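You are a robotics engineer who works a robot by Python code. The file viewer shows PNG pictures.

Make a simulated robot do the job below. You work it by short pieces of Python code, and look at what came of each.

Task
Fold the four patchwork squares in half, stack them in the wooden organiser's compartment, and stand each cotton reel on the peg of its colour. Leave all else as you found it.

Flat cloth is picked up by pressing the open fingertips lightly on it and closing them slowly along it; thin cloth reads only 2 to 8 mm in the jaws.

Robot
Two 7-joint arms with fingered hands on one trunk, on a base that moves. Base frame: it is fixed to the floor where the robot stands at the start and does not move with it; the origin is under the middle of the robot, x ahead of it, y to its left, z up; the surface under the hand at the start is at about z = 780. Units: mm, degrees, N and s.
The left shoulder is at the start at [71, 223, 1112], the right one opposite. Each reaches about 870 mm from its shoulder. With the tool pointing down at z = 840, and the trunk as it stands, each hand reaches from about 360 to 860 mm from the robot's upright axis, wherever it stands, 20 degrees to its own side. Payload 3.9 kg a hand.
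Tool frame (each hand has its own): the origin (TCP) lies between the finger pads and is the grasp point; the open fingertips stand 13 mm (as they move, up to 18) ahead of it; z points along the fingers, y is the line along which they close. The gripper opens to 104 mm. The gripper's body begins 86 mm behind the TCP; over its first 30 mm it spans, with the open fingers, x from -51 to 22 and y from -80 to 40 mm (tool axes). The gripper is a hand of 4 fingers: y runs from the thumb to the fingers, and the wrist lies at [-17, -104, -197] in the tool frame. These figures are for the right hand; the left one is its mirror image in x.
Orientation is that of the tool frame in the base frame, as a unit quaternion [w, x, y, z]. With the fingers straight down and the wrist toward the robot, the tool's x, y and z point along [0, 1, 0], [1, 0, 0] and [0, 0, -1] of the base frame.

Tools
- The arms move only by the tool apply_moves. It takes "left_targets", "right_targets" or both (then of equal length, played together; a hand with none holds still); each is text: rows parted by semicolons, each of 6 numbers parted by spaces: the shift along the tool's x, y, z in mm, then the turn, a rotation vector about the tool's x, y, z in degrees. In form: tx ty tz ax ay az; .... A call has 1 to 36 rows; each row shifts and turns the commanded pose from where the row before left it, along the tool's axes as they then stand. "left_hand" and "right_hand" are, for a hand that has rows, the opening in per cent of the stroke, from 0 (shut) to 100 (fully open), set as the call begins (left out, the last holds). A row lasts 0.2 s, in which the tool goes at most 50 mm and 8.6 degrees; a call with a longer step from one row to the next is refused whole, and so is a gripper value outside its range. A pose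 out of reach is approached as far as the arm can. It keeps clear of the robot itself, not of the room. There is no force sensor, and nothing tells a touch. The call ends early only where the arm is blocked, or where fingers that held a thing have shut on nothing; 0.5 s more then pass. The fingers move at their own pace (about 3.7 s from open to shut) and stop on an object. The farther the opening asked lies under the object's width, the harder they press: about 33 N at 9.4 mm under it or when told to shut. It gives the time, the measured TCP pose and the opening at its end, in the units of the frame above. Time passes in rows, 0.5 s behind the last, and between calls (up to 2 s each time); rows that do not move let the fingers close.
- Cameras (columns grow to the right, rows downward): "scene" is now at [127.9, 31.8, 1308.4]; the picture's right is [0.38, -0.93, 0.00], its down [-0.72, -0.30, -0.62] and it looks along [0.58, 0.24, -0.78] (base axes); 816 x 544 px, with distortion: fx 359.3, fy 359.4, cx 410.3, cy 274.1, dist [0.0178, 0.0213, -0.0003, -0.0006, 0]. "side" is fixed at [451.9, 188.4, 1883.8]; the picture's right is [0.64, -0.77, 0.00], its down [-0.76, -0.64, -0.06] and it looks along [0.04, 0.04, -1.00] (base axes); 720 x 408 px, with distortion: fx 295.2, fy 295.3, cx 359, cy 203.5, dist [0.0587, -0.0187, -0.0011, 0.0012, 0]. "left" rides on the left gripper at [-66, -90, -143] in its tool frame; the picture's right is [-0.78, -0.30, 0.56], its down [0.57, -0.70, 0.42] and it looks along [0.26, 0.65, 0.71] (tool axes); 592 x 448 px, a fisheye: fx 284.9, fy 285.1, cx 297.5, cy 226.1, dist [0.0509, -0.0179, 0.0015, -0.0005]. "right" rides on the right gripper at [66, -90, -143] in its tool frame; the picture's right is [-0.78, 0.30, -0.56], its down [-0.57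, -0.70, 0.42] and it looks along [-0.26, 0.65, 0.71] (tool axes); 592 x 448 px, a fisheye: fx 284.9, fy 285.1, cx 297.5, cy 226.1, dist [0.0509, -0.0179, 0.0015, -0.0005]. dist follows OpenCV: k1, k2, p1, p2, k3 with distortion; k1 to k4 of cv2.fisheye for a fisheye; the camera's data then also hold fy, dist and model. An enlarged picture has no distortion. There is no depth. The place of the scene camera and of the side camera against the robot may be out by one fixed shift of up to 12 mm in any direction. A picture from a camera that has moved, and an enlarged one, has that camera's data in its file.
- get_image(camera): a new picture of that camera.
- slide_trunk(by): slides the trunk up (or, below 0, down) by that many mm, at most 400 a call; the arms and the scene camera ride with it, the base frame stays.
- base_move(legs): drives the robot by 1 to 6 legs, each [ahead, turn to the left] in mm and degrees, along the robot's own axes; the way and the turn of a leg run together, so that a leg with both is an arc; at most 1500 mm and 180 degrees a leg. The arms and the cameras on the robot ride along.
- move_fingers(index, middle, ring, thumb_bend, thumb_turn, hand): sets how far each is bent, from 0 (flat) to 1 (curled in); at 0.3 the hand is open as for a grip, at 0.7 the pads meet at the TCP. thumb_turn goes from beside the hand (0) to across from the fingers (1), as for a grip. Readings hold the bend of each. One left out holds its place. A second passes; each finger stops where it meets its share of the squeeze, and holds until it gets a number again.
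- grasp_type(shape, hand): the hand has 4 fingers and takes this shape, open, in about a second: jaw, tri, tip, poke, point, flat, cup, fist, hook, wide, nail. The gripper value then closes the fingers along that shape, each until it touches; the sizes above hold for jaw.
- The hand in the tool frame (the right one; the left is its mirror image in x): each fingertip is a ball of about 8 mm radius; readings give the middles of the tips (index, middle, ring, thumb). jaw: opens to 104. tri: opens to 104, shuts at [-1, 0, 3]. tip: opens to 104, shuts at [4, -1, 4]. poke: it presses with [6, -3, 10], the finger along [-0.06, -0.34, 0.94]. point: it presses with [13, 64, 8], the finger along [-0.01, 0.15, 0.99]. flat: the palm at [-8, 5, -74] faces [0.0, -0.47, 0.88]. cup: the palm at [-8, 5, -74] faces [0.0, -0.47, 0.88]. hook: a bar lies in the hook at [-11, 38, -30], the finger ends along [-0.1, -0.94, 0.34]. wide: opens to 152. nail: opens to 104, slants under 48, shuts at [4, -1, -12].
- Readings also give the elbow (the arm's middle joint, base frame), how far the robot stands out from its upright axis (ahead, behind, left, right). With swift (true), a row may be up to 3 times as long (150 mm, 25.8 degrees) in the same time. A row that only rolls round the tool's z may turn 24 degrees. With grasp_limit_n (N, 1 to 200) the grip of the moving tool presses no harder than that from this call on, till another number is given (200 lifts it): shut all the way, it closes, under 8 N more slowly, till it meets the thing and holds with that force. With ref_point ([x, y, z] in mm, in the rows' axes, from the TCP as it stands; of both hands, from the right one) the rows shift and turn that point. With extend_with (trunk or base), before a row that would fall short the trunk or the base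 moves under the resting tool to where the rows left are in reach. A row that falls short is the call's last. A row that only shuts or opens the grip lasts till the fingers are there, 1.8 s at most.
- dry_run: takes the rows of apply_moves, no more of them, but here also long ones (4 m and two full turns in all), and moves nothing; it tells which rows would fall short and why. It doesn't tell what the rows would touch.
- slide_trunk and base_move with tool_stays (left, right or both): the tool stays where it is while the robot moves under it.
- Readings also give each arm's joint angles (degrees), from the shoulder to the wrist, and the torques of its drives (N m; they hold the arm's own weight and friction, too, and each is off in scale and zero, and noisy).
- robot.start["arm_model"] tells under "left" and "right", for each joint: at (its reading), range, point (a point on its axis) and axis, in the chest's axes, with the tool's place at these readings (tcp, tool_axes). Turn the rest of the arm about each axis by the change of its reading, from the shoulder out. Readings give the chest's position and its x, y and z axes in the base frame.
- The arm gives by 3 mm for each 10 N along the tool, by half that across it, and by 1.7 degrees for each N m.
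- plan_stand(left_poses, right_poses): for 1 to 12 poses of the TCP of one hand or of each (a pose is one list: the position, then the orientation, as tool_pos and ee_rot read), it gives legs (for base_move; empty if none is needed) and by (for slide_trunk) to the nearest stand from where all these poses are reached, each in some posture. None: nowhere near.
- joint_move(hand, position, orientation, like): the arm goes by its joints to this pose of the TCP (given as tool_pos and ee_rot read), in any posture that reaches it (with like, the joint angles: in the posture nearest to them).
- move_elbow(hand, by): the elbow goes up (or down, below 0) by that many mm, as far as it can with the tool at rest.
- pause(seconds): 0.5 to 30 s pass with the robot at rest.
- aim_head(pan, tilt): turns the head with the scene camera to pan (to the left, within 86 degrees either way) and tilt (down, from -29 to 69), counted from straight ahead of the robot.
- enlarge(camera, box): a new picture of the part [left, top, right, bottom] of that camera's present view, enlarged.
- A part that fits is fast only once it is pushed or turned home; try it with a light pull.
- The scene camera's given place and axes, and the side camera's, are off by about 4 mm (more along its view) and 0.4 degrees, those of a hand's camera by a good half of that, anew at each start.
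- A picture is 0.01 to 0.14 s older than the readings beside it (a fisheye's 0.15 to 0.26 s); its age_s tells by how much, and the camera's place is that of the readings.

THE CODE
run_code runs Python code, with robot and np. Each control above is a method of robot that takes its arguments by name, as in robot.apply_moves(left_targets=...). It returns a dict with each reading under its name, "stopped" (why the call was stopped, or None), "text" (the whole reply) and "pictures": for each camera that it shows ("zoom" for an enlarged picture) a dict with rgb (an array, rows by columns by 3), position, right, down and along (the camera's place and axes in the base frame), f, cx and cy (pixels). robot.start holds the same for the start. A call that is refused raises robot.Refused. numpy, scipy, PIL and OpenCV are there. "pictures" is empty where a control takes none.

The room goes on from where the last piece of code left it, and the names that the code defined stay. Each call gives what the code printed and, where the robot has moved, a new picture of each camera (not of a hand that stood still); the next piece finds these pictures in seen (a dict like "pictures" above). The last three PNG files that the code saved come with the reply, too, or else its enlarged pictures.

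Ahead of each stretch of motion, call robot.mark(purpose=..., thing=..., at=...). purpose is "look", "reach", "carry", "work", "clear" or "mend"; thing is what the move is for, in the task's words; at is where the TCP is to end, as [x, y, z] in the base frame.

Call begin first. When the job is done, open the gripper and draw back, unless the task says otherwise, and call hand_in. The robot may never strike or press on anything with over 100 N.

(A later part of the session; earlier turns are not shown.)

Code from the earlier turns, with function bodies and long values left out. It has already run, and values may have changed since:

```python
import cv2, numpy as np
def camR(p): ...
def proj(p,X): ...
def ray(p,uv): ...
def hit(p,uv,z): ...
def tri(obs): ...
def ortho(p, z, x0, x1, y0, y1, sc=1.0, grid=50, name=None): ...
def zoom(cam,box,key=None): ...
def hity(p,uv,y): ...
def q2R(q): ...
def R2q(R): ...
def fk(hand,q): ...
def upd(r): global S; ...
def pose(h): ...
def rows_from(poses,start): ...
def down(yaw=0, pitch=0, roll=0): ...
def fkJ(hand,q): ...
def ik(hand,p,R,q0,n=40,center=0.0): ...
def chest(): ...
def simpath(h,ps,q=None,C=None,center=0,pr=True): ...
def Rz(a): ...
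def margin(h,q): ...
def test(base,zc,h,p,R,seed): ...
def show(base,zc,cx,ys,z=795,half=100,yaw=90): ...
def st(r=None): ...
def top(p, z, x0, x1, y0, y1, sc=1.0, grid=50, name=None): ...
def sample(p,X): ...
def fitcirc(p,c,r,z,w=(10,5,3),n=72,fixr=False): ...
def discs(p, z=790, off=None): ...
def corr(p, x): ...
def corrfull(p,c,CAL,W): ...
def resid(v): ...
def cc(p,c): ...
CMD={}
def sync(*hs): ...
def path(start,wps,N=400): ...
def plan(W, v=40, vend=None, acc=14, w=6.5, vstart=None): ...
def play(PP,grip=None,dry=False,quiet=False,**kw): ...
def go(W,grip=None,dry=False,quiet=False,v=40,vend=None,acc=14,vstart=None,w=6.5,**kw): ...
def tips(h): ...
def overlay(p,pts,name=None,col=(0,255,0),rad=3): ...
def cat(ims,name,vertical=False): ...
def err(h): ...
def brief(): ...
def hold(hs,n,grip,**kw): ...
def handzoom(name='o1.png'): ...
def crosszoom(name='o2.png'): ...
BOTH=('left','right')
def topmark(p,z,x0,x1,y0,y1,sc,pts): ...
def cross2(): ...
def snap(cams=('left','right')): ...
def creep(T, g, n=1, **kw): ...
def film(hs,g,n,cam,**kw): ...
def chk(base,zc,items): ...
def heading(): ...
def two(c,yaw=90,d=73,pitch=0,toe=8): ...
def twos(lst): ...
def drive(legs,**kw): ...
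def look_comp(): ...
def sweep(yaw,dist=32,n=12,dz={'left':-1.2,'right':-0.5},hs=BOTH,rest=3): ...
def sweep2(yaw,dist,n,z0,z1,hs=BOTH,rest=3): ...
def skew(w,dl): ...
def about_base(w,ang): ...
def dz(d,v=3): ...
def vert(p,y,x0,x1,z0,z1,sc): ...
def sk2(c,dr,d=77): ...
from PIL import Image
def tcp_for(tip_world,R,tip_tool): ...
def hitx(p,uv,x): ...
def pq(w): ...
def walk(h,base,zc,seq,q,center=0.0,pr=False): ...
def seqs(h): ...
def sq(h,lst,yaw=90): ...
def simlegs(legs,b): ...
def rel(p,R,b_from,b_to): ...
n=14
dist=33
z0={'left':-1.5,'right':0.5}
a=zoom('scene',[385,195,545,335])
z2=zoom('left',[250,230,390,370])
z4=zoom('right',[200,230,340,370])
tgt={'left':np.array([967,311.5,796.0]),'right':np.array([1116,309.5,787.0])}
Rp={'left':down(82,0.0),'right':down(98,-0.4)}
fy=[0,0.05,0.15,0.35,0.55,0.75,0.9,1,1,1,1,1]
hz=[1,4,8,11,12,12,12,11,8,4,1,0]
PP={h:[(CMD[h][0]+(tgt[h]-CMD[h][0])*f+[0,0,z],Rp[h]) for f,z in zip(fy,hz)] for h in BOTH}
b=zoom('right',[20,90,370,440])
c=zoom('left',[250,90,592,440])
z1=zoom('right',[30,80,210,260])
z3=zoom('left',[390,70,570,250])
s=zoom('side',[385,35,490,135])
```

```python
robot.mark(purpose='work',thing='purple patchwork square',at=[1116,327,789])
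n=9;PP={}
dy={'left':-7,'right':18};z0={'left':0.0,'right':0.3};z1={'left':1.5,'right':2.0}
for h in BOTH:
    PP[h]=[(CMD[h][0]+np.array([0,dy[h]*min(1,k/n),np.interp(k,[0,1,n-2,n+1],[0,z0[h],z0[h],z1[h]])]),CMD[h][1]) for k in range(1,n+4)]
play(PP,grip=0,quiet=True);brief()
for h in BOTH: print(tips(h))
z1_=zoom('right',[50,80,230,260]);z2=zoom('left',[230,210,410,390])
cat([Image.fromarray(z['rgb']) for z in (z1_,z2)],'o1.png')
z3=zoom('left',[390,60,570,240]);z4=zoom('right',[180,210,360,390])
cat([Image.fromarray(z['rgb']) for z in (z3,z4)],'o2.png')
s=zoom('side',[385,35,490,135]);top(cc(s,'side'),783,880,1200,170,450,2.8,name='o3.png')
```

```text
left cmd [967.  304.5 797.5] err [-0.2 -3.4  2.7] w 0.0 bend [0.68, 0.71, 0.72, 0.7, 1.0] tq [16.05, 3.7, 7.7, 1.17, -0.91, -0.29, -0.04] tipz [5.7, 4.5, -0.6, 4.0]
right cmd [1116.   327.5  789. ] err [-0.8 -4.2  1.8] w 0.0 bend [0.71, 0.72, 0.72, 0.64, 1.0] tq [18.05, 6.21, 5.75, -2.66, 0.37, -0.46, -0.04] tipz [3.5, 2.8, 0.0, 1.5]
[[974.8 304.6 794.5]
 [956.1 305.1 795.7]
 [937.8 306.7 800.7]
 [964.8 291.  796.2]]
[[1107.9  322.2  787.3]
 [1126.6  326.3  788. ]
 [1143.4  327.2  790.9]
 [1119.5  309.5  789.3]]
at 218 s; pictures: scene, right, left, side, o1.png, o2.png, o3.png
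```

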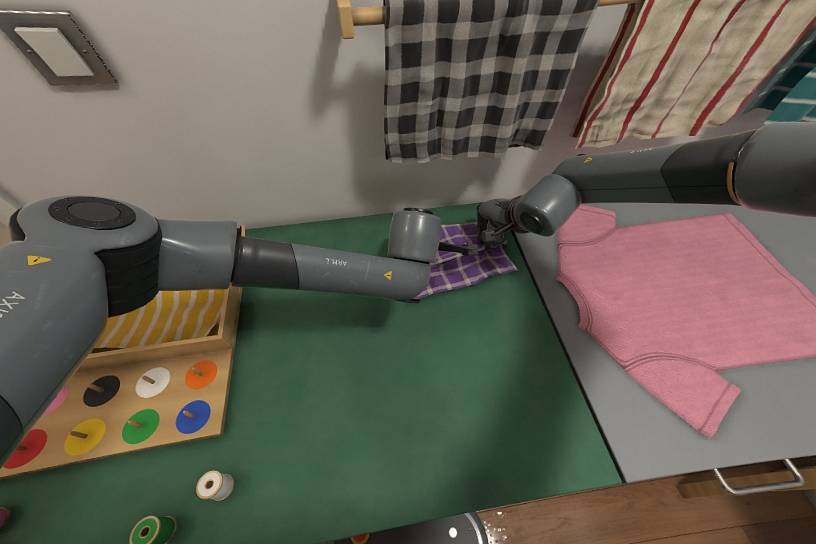

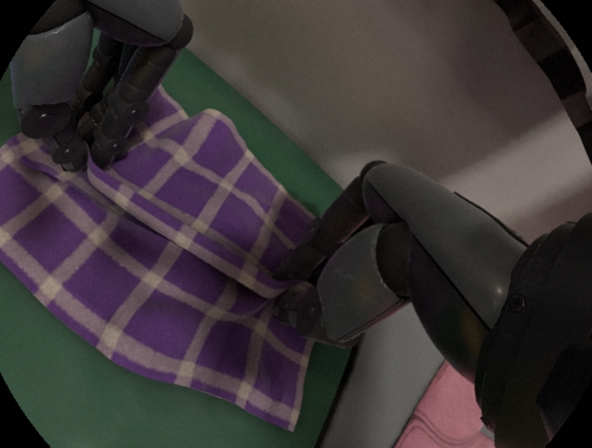

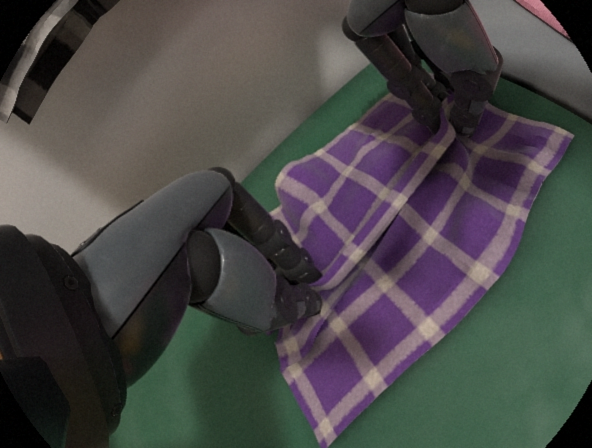

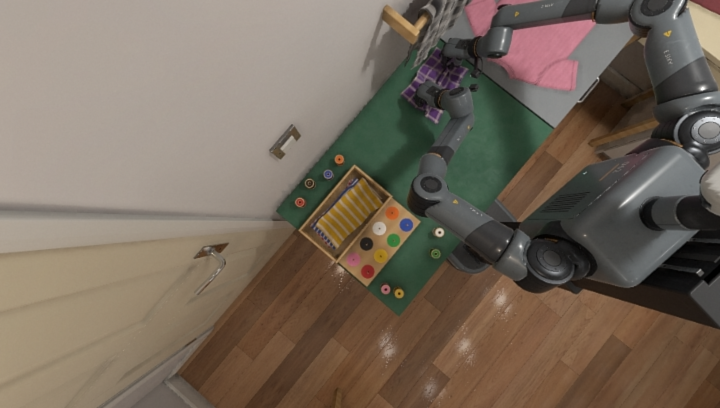

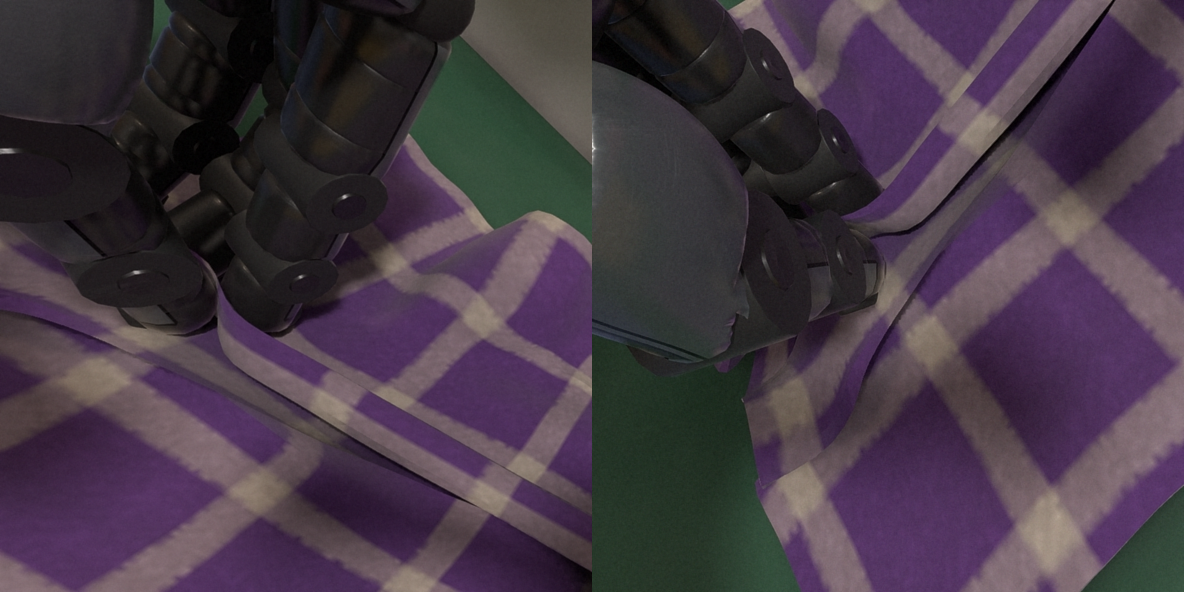

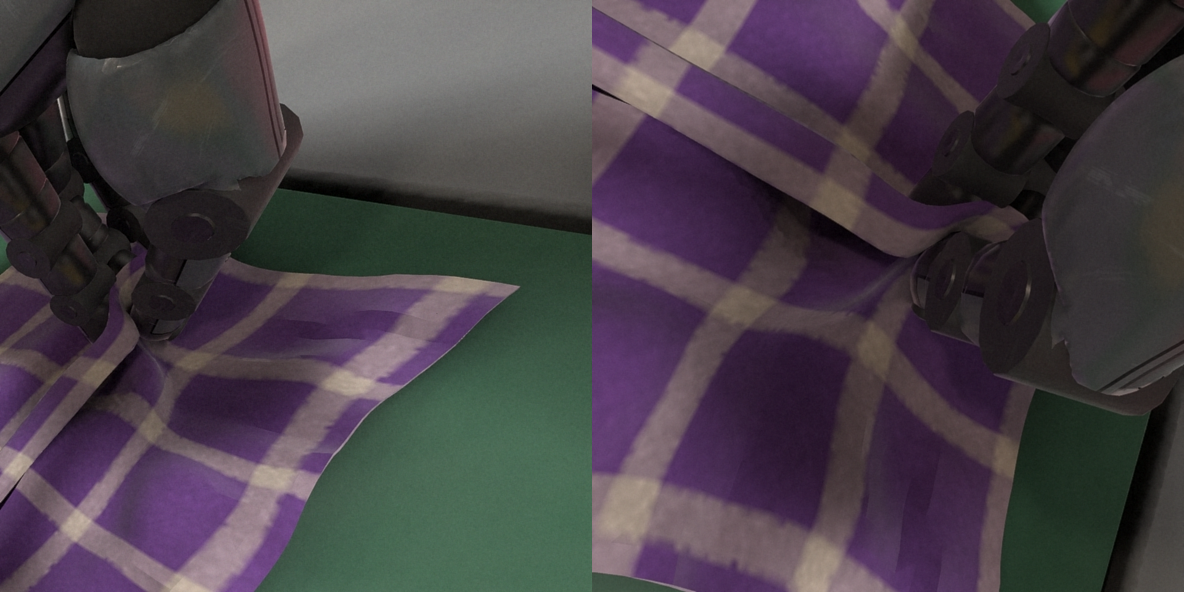

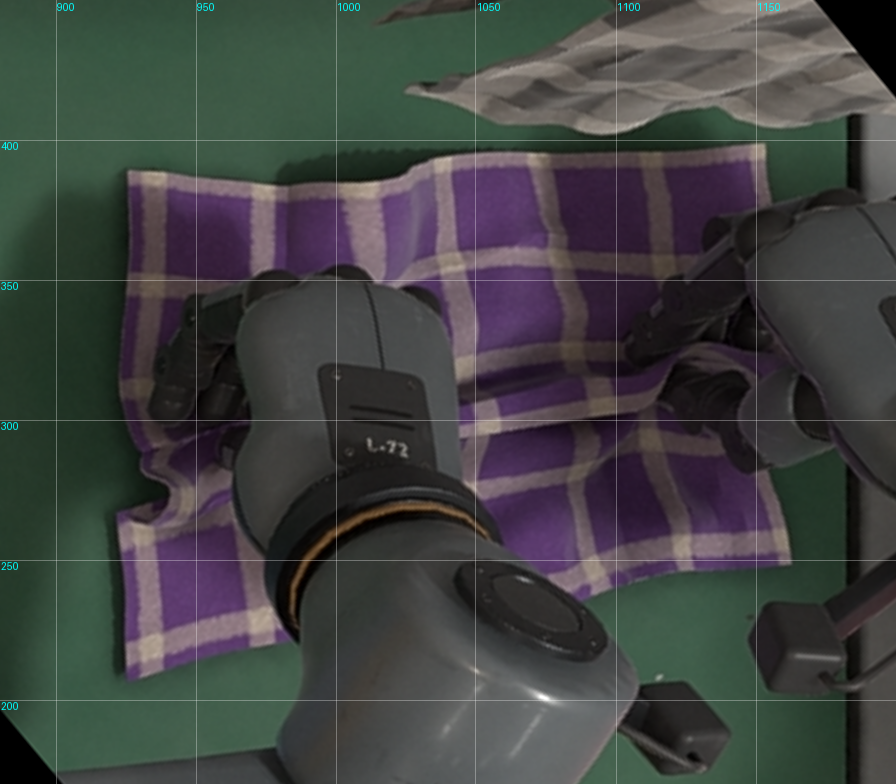

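```python
brief()
robot.mark(purpose='work',thing='purple patchwork square',at=[1100,240,935])
W={'left':[(np.array([966,301,846.]),down(82,0))],'right':[(np.array([1117,312,830.]),down(98,0))]}
go(W,v=12,vend=8);brief()
b=zoom('right',[20,90,370,440]);c=zoom('left',[250,90,592,440])
cat([Image.fromarray(b['rgb']),Image.fromarray(c['rgb'])],'o1.png')
s=zoom('side',[385,35,490,135]);top(cc(s,'side'),783,880,1200,170,450,2.8,name='o2.png')
a=zoom('scene',[385,185,545,325]);Image.fromarray(a['rgb']).save('o3.png')
```

```text
left cmd [967.  304.5 797.5] err [-0.2 -3.4  2.7] w 0.0 bend [0.68, 0.71, 0.72, 0.7, 1.0] tq [16.05, 3.7, 7.7, 1.17, -0.91, -0.29, -0.04] tipz [5.7, 4.5, -0.6, 4.0]
right cmd [1116.   327.5  789. ] err [-0.8 -4.2  1.8] w 0.0 bend [0.71, 0.72, 0.72, 0.64, 1.0] tq [18.05, 6.21, 5.75, -2.66, 0.37, -0.46, -0.04] tipz [3.5, 2.8, 0.0, 1.5]
t 219.2 stopped None base [843.0, -286.6, 80.9] chest [839.2, -288.9, 1203.4]
  left [966.4, 298.4, 848.0] z [0.0, 0.0, -1.0] yaw 82.1 w 0.0 elb [610.9, 115.1, 1150.8] q [73.4, 32.3, -93.8, 94.4, 35.5, -65.9, 98.1]
  right [1116.8, 308.8, 831.0] z [0.0, -0.0, -1.0] yaw 98.0 w 0.0 elb [1266.8, -24.0, 1249.9] q [87.8, 57.1, -116.4, 79.8, -96.7, 18.1, -143.5]
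  err left [ 0.4 -2.6  2. ] tips [[-7.4, 4.6, 5.7], [11.2, 2.5, 4.5], [28.8, 0.3, 0.3], [0.6, -10.3, 4.0]]
  err right [-0.2 -3.2  1. ] tips [[7.4, -0.1, 3.5], [-11.4, 1.0, 3.8], [-28.5, -0.1, 0.0], [-2.3, -14.3, 1.5]]
left cmd [966. 301. 846.] err [ 0.4 -2.6  2. ] w 0.0 bend [0.68, 0.71, 0.72, 0.7, 1.0] tq [17.26, 4.42, 8.77, 0.9, -1.18, -0.26, -0.09] tipz [5.7, 4.5, 0.3, 4.0]
right cmd [1117.  312.  830.] err [-0.2 -3.2  1. ] w 0.0 bend [0.71, 0.71, 0.72, 0.65, 1.0] tq [17.23, 5.56, 7.03, -2.81, 0.52, -0.54, 0.0] tipz [3.5, 3.8, 0.0, 1.5]
at 219 s; pictures: scene, right, left, side, o1.png, o2.png, o3.png
```

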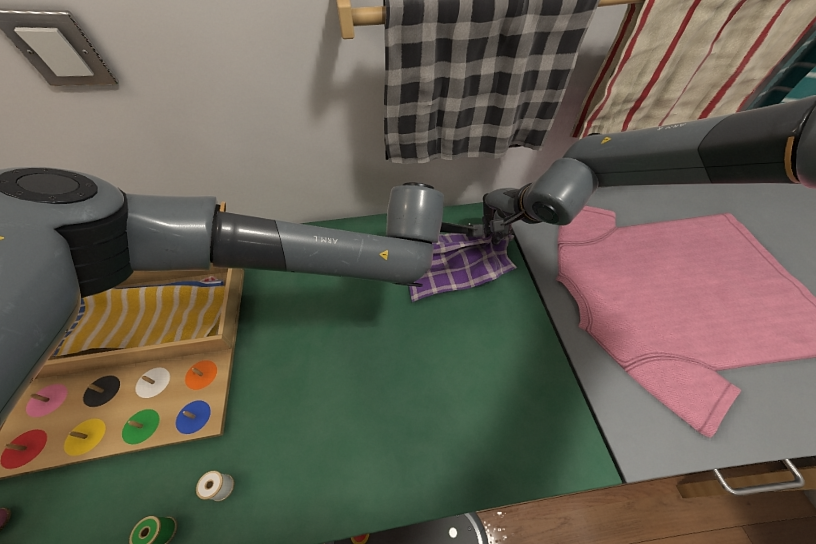

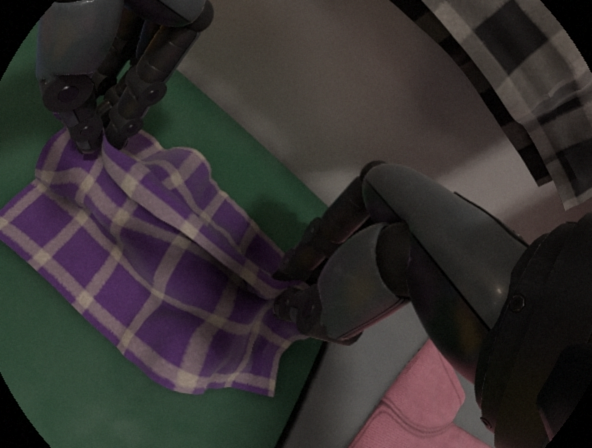

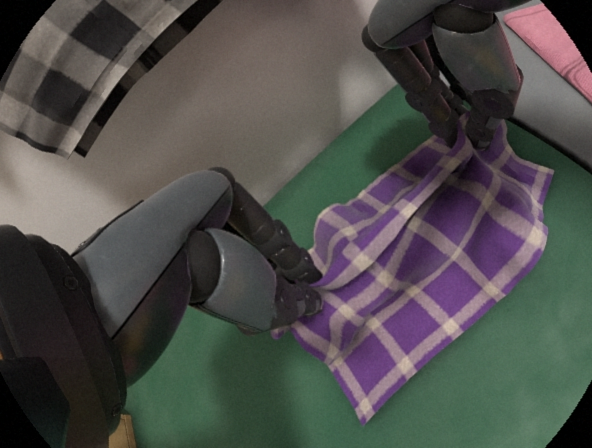

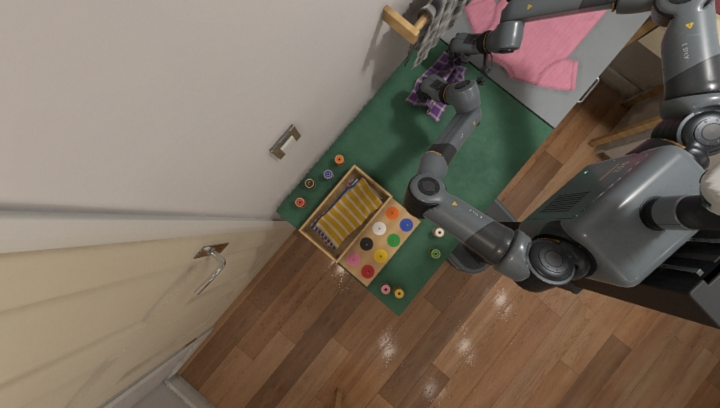

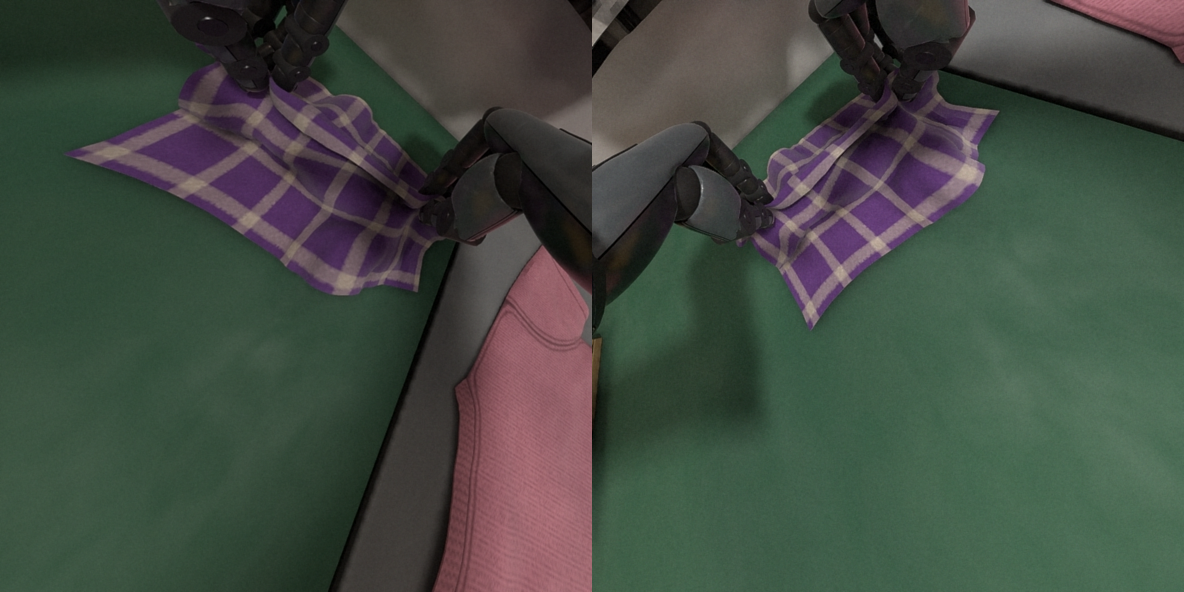

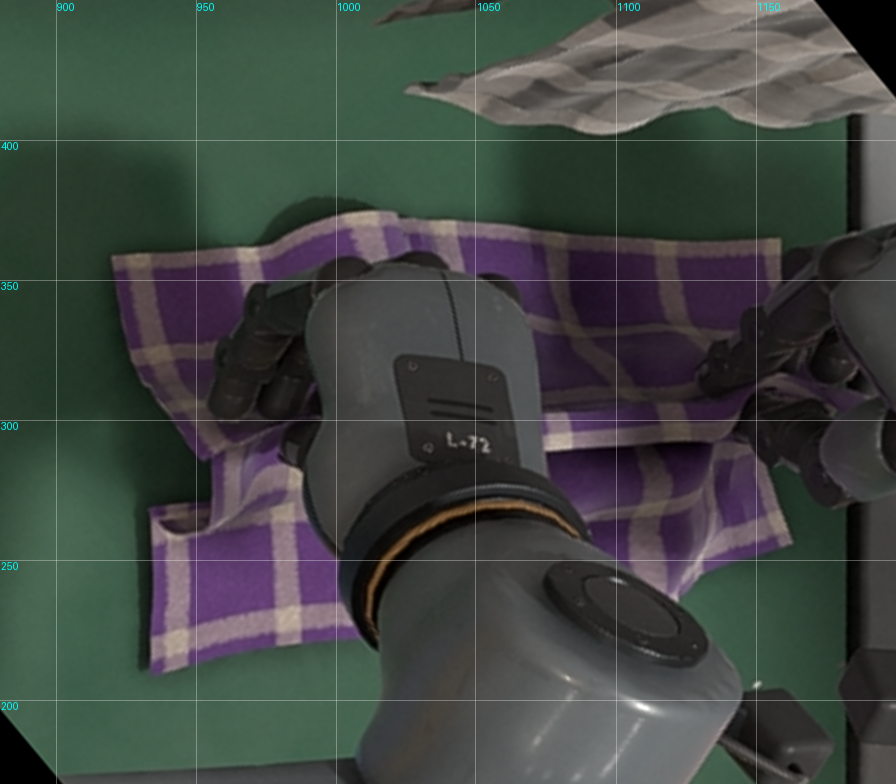

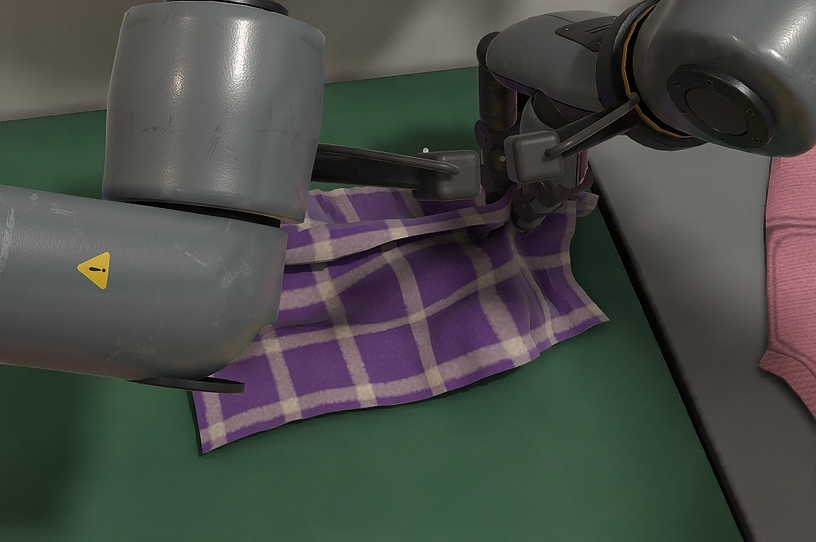

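```python
W={'left':[(np.array([963,288,895.]),down(82,0)),(np.array([950,250,942.]),down(82,0)),(np.array([925,215,952.]),down(82,0))],
   'right':[(np.array([1115,290,880.]),down(98,0)),(np.array([1103,249,928.]),down(98,0)),(np.array([1078,213,938.]),down(98,0))]}
go(W,v=20,vstart=10,vend=6);brief()
b=zoom('right',[20,90,370,440]);c=zoom('left',[250,90,592,440])
cat([Image.fromarray(b['rgb']),Image.fromarray(c['rgb'])],'o1.png')
a=zoom('scene',[340,185,560,345]);Image.fromarray(a['rgb']).save('o3.png')
```

```text
t 221.4 stopped None base [843.0, -286.6, 80.9] chest [839.0, -288.9, 1203.1]
  left [924.9, 211.9, 953.7] z [0.0, 0.0, -1.0] yaw 82.1 w 0.0 elb [547.1, 110.1, 1206.1] q [78.6, 48.0, -88.1, 125.1, 41.0, -81.2, 103.0]
  right [1077.4, 209.8, 939.6] z [0.0, 0.0, -1.0] yaw 97.8 w 0.0 elb [1304.0, -99.0, 1327.0] q [104.8, 76.1, -116.7, 113.5, -111.8, 33.1, -123.6]
  err left [-0.1 -3.1  1.7] tips [[-7.4, 4.6, 5.7], [11.2, 2.5, 4.5], [28.8, 0.3, 0.3], [0.6, -10.3, 4.0]]
  err right [-0.6 -3.2  1.6] tips [[7.4, -0.1, 3.5], [-11.4, 1.0, 3.8], [-28.5, -0.1, 0.0], [-2.3, -14.3, 1.5]]
left cmd [925. 215. 952.] err [-0.1 -3.1  1.7] w 0.0 bend [0.68, 0.71, 0.72, 0.7, 1.0] tq [14.49, 4.0, 8.88, 0.72, -1.23, -0.39, -0.09] tipz [5.7, 4.5, 0.3, 4.0]
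right cmd [1078.  213.  938.] err [-0.6 -3.2  1.6] w 0.0 bend [0.71, 0.71, 0.72, 0.65, 1.0] tq [13.58, 2.9, 7.05, -2.2, 0.22, -0.28, -0.1] tipz [3.5, 3.8, 0.0, 1.5]
at 222 s; pictures: scene, right, left, side, o1.png, o3.png
```

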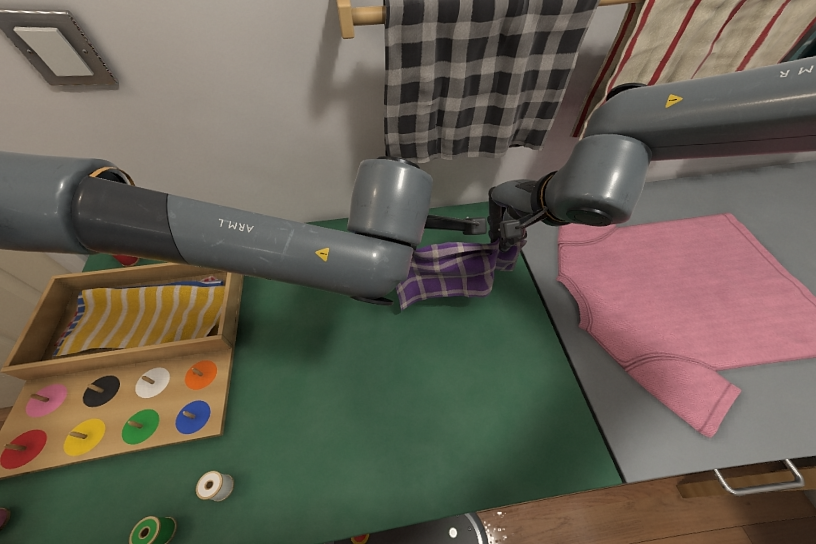

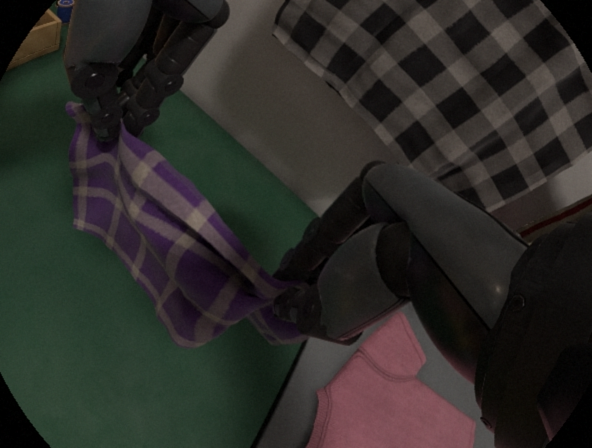

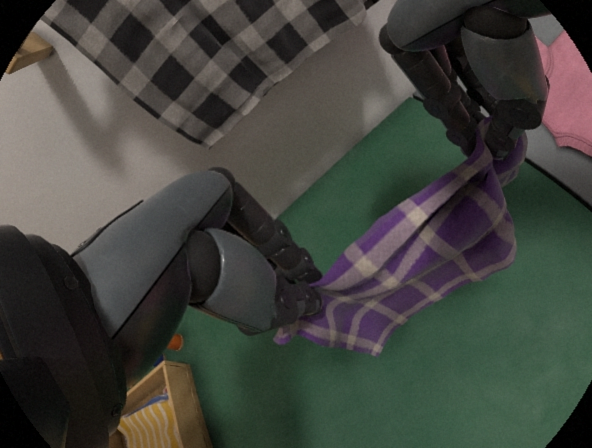

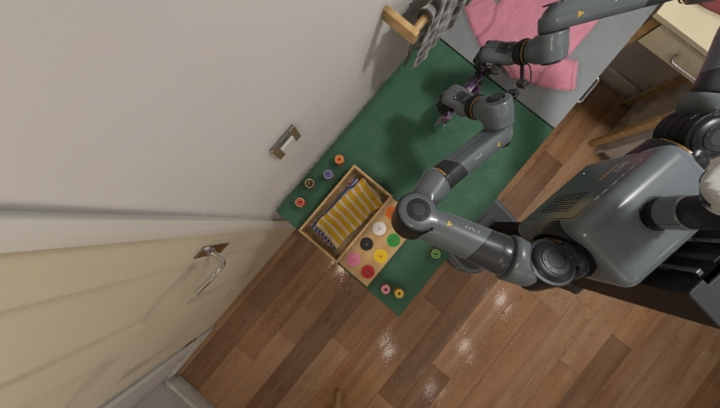

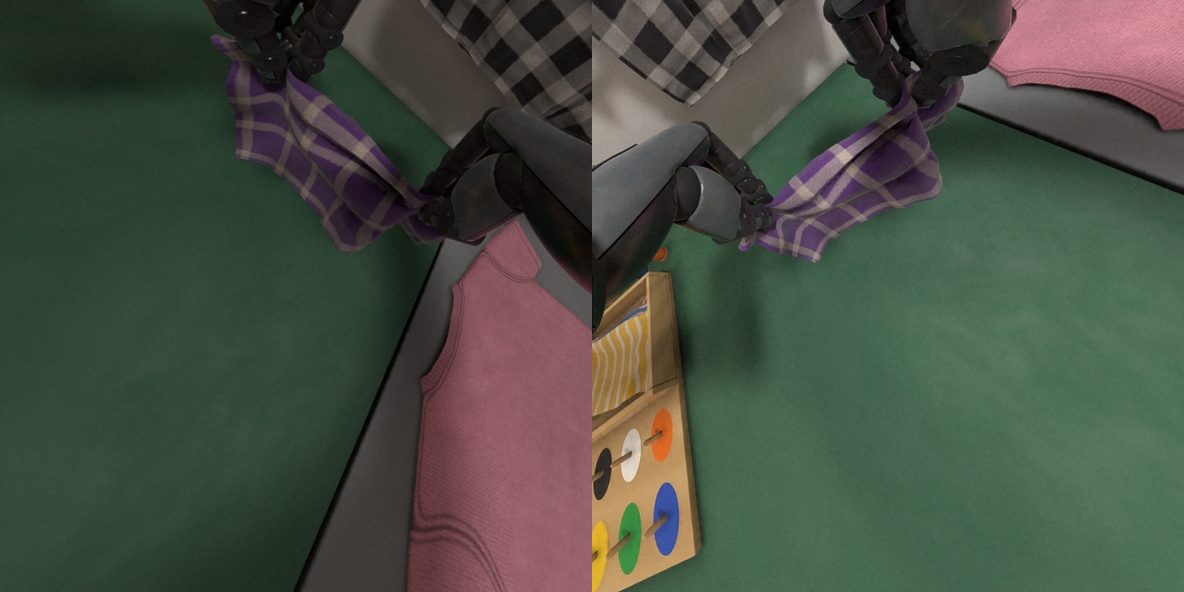

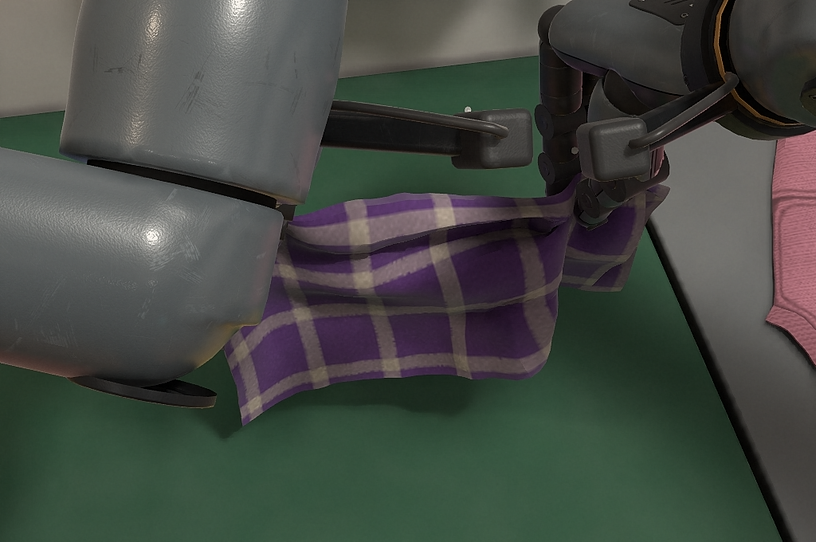

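```python
robot.mark(purpose='carry',thing='purple patchwork square',at=[530,288,826])
W={'left':[(np.array([903,219,967.]),down(80,0))],'right':[(np.array([1064,208,953.]),down(94,0))]}
go(W,v=12,quiet=True)
r=drive([[0,36]]);brief()
a=zoom('scene',[330,165,560,335]);Image.fromarray(a['rgb']).save('o3.png')
```

```text
t 225.7 stopped None base [839.2, -288.2, 117.3] chest [839.8, -288.6, 1202.9]
  left [595.1, 157.8, 969.3] z [-0.0, 0.0, -1.0] yaw 115.9 w 0.0 elb [353.0, -160.9, 1217.1] q [78.5, 53.6, -86.5, 128.5, 42.1, -79.0, 99.0]
  right [728.2, 241.4, 954.4] z [-0.0, 0.0, -1.0] yaw 130.1 w 0.0 elb [1097.0, 138.0, 1333.0] q [106.4, 75.0, -114.4, 116.2, -113.8, 39.0, -115.7]
left cmd [591.7 160.1 967.1] err [ 3.4 -2.3  2.2] w 0.0 bend [0.68, 0.71, 0.72, 0.7, 1.0] tq [13.93, 5.74, 7.76, -0.31, -1.15, -1.21, -0.22] tipz [5.7, 4.5, 0.3, 4.0]
right cmd [728.8 245.5 952.4] err [-0.6 -4.1  2. ] w 0.0 bend [0.71, 0.71, 0.72, 0.65, 1.0] tq [12.48, 4.56, 5.76, -3.18, -0.51, 0.67, -0.19] tipz [3.5, 3.8, 0.0, 1.5]
at 227 s; pictures: scene, right, left, side, o3.png
```

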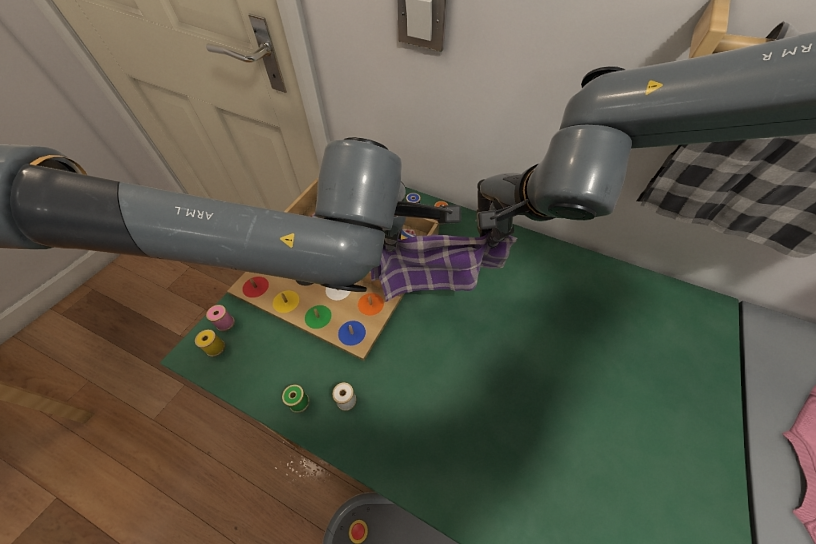

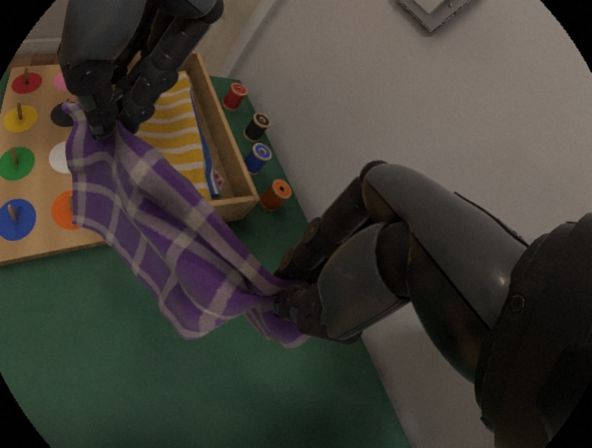

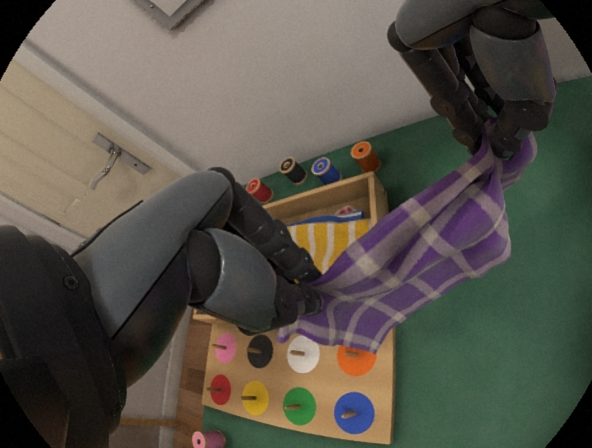

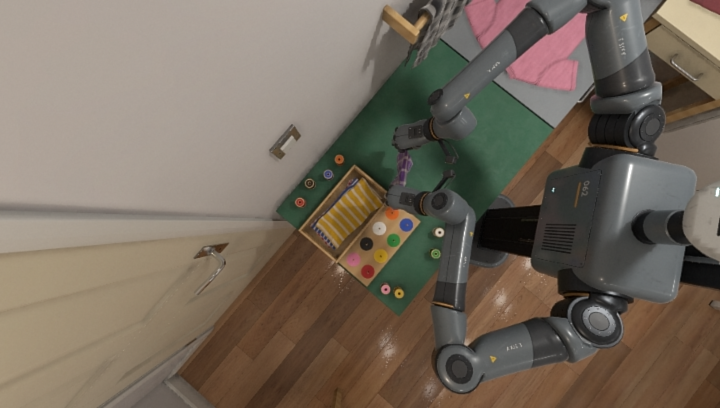

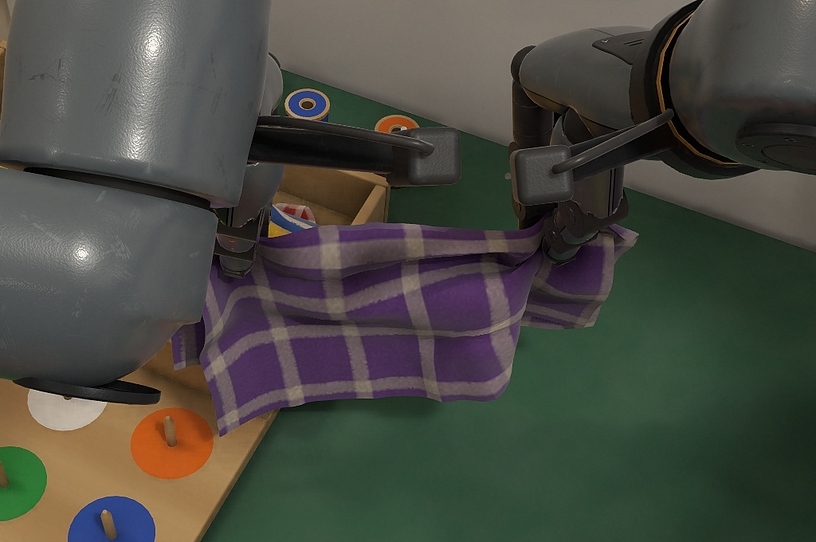

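```python
s=zoom('side',[380,125,440,215]);Image.fromarray(s['rgb']).save('o1.png')
b=zoom('right',[150,220,350,400]);c=zoom('left',[420,100,560,290])
cat([Image.fromarray(b['rgb']),Image.fromarray(c['rgb'])],'o2.png')
a2=zoom('scene',[455,220,530,295]);a3=zoom('scene',[360,225,435,305])
cat([Image.fromarray(a2['rgb']).crop((100,0,716,544)),Image.fromarray(a3['rgb']).crop((100,0,716,544))],'o3.png')
```

```text
at 227 s; pictures: o1.png, o2.png, o3.png
```

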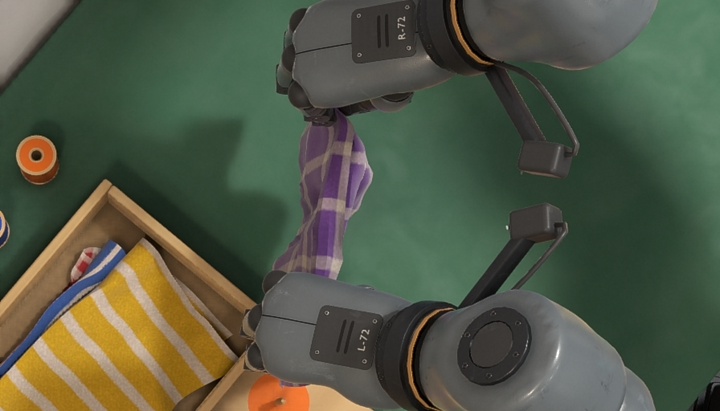

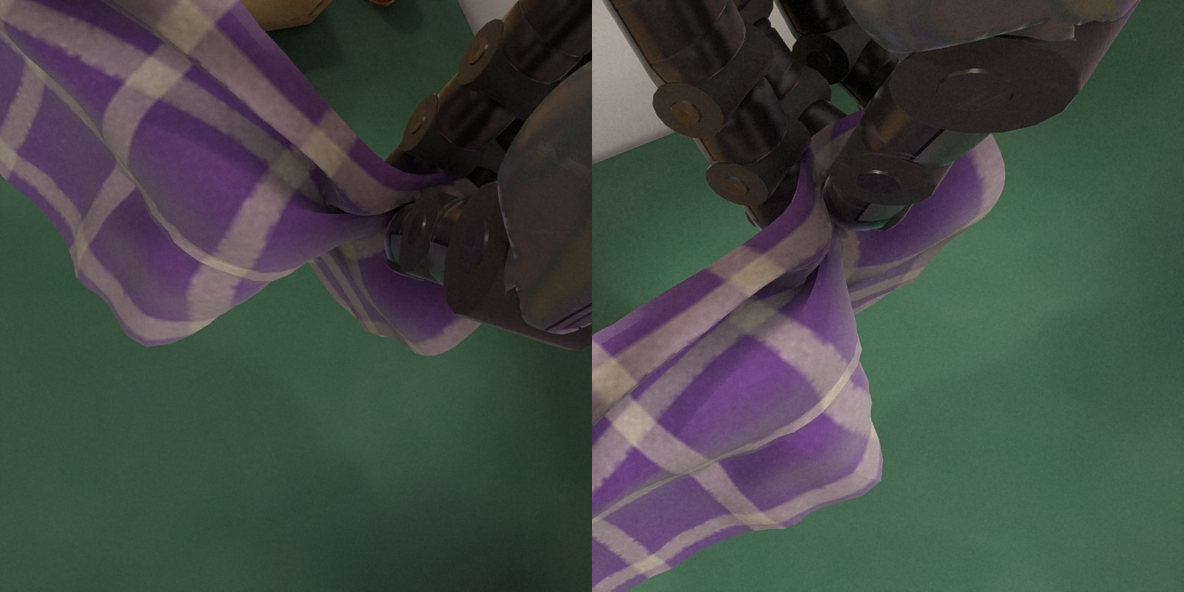

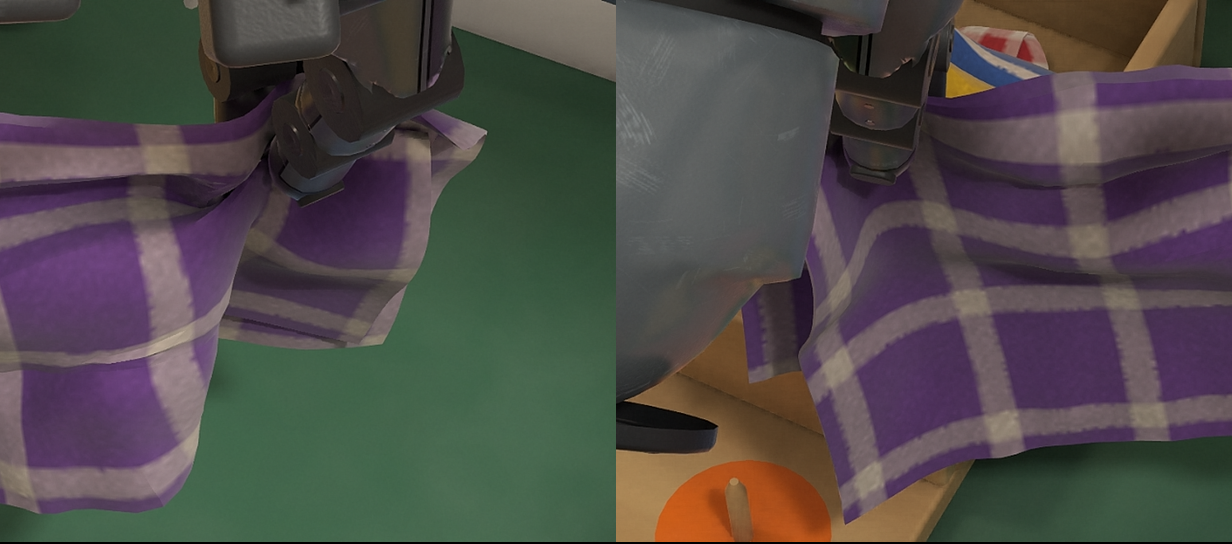

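```python
A3=cc(a3,'scene');A2=cc(a2,'scene')
gl=cc(robot.get_image(camera='left')['pictures']['left'],'left');gr=cc(robot.get_image(camera='right')['pictures']['right'],'right')
zl=zoom('left',[265,290,405,390]);zr=zoom('right',[50,90,170,250])
cat([Image.fromarray(zl['rgb']),Image.fromarray(zr['rgb'])],'o1.png')
print('near-left',tri([(A3,(332,522)),(gl,(378,352)),(gr,(78,227))]))
print('near flute',tri([(A2,(265,505)),(gl,(509,257)),(gr,(192,340))]))
print('near-right',tri([(A2,(483,343)),(gr,(268,338))]))
S2=cc(s,'side')
for z in (850,870,890): print(z,'far-left',hit(A3,(234,382),z),'far flare',hit(S2,(275,268),z),'near-right',hit(A2,(483,343),z))
print(pose('left')[0],pose('right')[0])
```

```text
near-left (array([594.4, 125.3, 816.1]), array([0.9, 2.8, 2.4]))
near flute (array([732.2, 191.2, 861.5]), array([1.2, 3.8, 3.2]))
near-right (array([761.6, 264.8, 856.7]), array([1.9, 1.9]))
850 far-left [561.1 135.6 850. ] far flare [631.1 195.5 850. ] near-right [762.8 271.7 850. ]
870 far-left [569.4 124.7 870. ] far flare [627.8 195.5 870. ] near-right [763.6 255.7 870. ]
890 far-left [577.7 113.7 890. ] far flare [624.4 195.5 890. ] near-right [764.4 239.7 890. ]
[595.1 157.8 969.3] [728.2 241.4 954.4]
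at 227 s; pictures: o1.png
```

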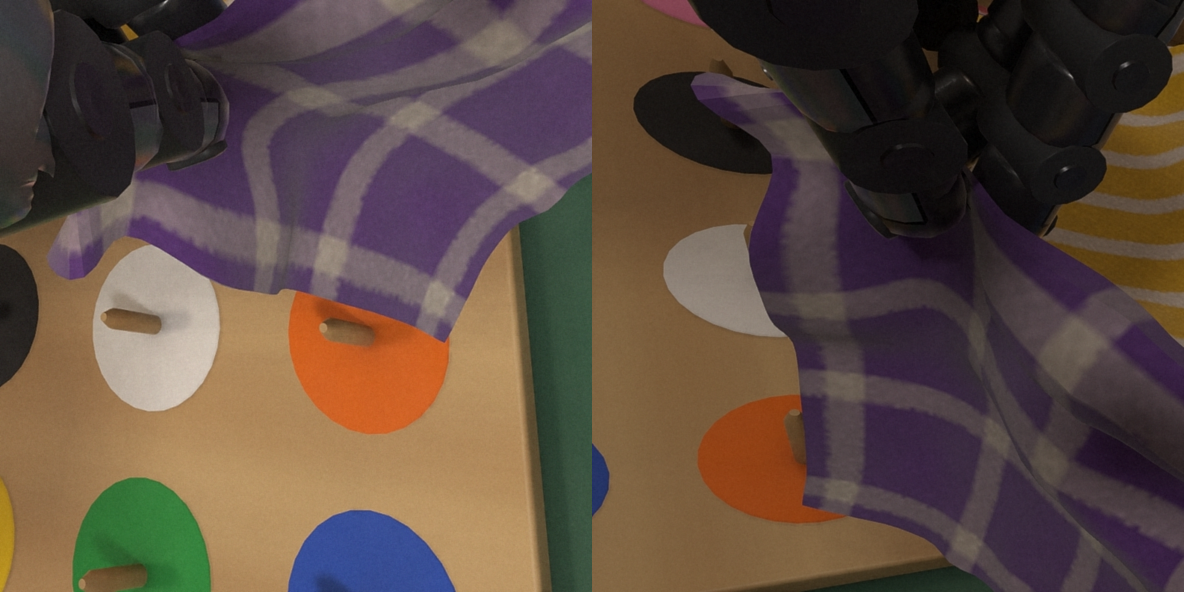

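```python
s=zoom('side',[378,190,412,220]);Image.fromarray(s['rgb']).save('o1.png')
a4=zoom('scene',[362,250,402,305]);Image.fromarray(a4['rgb']).save('o2.png')
a5=zoom('scene',[470,228,525,275]);Image.fromarray(a5['rgb']).save('o3.png')
S2=cc(s,'side')
for z in (820,835,850,865,880): 
    p=hit(A3,(234,382),z);print(z,p,proj(S2,p),proj(gl,p),proj(gr,p))
```

```text
820 [548.6 152.  820. ] [[225.4 272.5]] [[338.9 326.2]] [[ 94.8 181.9]]
835 [554.9 143.8 835. ] [[269.9 272.2]] [[337.6 331.7]] [[ 87.9 179.7]]
850 [561.1 135.6 850. ] [[315.7 271.9]] [[336.2 337.8]] [[ 80.2 177.3]]
865 [567.3 127.4 865. ] [[362.8 271.6]] [[334.6 344.6]] [[ 71.6 174.6]]
880 [573.5 119.2 880. ] [[411.3 271.3]] [[332.8 352.4]] [[ 62.1 171.5]]
at 227 s; pictures: o1.png, o2.png, o3.png
```

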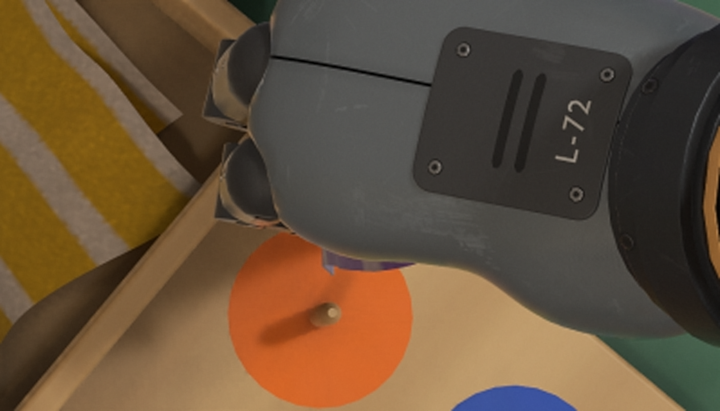

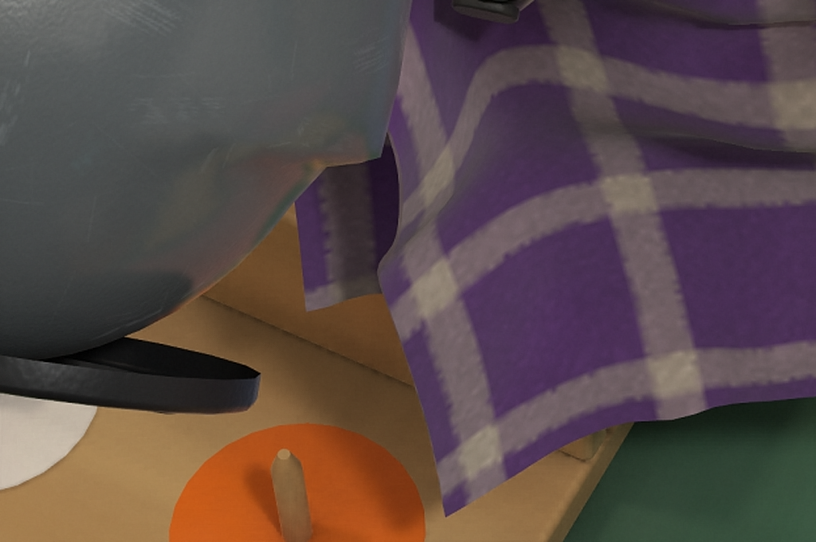

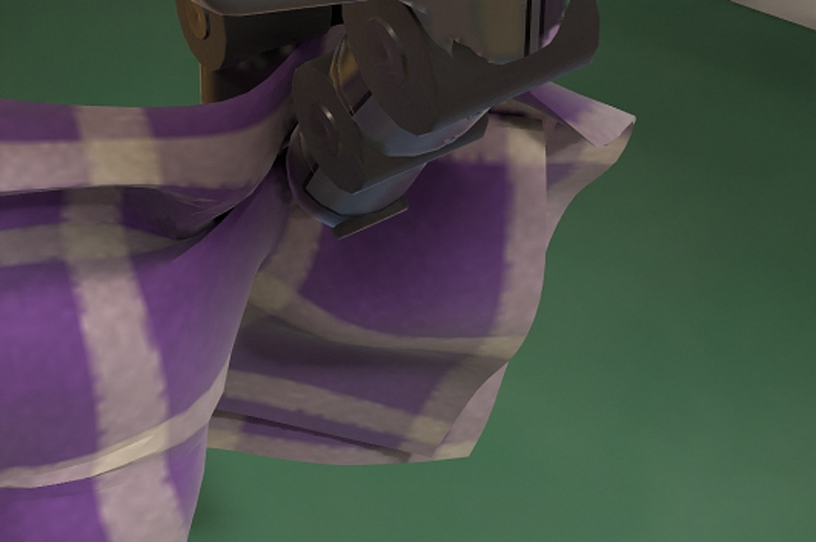

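```python
def pair(c,yaw,zl,zr,d=78,lead=0,toe=8,pl=0,pr=0):
    u=Rz(yaw)@np.array([0,-1,0.]);n_=Rz(yaw)@np.array([1,0,0.]);c=np.array([c[0],c[1],0.])
    return {'left':(c-d*u+lead*n_+[0,0,zl],down(yaw-toe,pl)),'right':(c+d*u+[0,0,zr],down(yaw+toe,pr))}
lst=[pair((730,172),114,962,946),pair((790,150),107,945,925),pair((795,172),105,905,888),pair((781,225),105,850,838),pair((770,266),105,818,808),pair((763,292),105,807,798)]
W=twos(lst)
go(W,dry=True,v=22)
for h in BOTH: simpath(h,W[h],center=1.0)
```

```text
rows 18 every row is in reach
left fingertips at the last pose, as now bent (base frame): [[697.0, 275.0, 805.0], [680.0, 271.0, 806.0], [662.0, 266.0, 810.0], [692.0, 259.0, 806.0]]
right fingertips at the last pose, as now bent (base frame): [[831.0, 305.0, 797.0], [846.0, 314.0, 796.0], [864.0, 319.0, 800.0], [844.0, 295.0, 798.0]]
[658.7 140.3 962. ] q [ 78.6  47.8 -87.8 131.2  39.4 -78.9  97.4] e 0.0 elb [ 369.6 -137.5 1206.3] wr [ 671.4   35.2 1158.6]
[715.4 127.2 945. ] q [ 78.1  40.  -90.  130.4  35.7 -79.5  97.5] e 0.0 elb [ 393.6 -110.3 1189.2] wr [ 715.1   21.3 1141.6]
[719.7 151.8 905. ] q [ 75.   35.9 -92.7 122.2  31.3 -74.2  94.8] e 0.0 elb [ 405.2 -103.3 1165.4] wr [ 715.7   46.  1101.6]
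[705.7 204.8 850. ] q [ 71.   30.1 -94.1 106.4  28.6 -65.2  90.4] e 0.0 elb [ 424.4  -95.6 1135.2] wr [ 701.7   99.  1046.6]
[694.7 245.8 818. ] q [ 68.6  24.9 -93.6  93.5  28.8 -58.8  85.9] e 0.0 elb [ 444.8  -87.8 1115.8] wr [ 690.7  140.  1014.6]
[687.7 271.8 807. ] q [ 67.7  21.5 -92.3  85.6  30.2 -55.5  82. ] e 0.0 elb [ 459.1  -82.3 1106.6] wr [ 683.7  166.  1003.6]
[801.3 203.7 946. ] q [ 102.6   90.1 -112.7  131.7 -124.    47.  -106.5] e 0.0 elb [1164.9  103.8 1318.3] wr [ 870.9  124.  1142.5]
[864.6 172.8 925. ] q [  94.2  103.5 -111.1  142.5 -133.8   50.5 -101.3] e 0.0 elb [1215.7   58.5 1301.5] wr [ 924.    85.2 1121.5]
[870.3 192.2 888. ] q [  85.1   98.2 -107.7  137.4 -140.6   49.   -95.2] e 0.0 elb [1202.5   79.8 1289.2] wr [ 926.7  102.6 1084.5]
[856.3 245.2 838. ] q [  77.2   87.  -104.2  122.7 -143.4   43.9  -93.8] e 0.0 elb [1169.   118.4 1261.5] wr [ 912.7  155.6 1034.5]
[845.3 286.2 808. ] q [  72.3   80.2 -101.   111.  -142.1   39.7  -96.8] e 0.0 elb [1147.9  136.5 1237.6] wr [ 901.7  196.6 1004.5]
[838.3 312.2 798. ] q [  70.1   76.9  -98.7  104.  -139.1   37.2 -101.1] e 0.0 elb [1137.4  143.5 1225.2] wr [894.7 222.6 994.5]
at 227 s; pictures: scene, side
```

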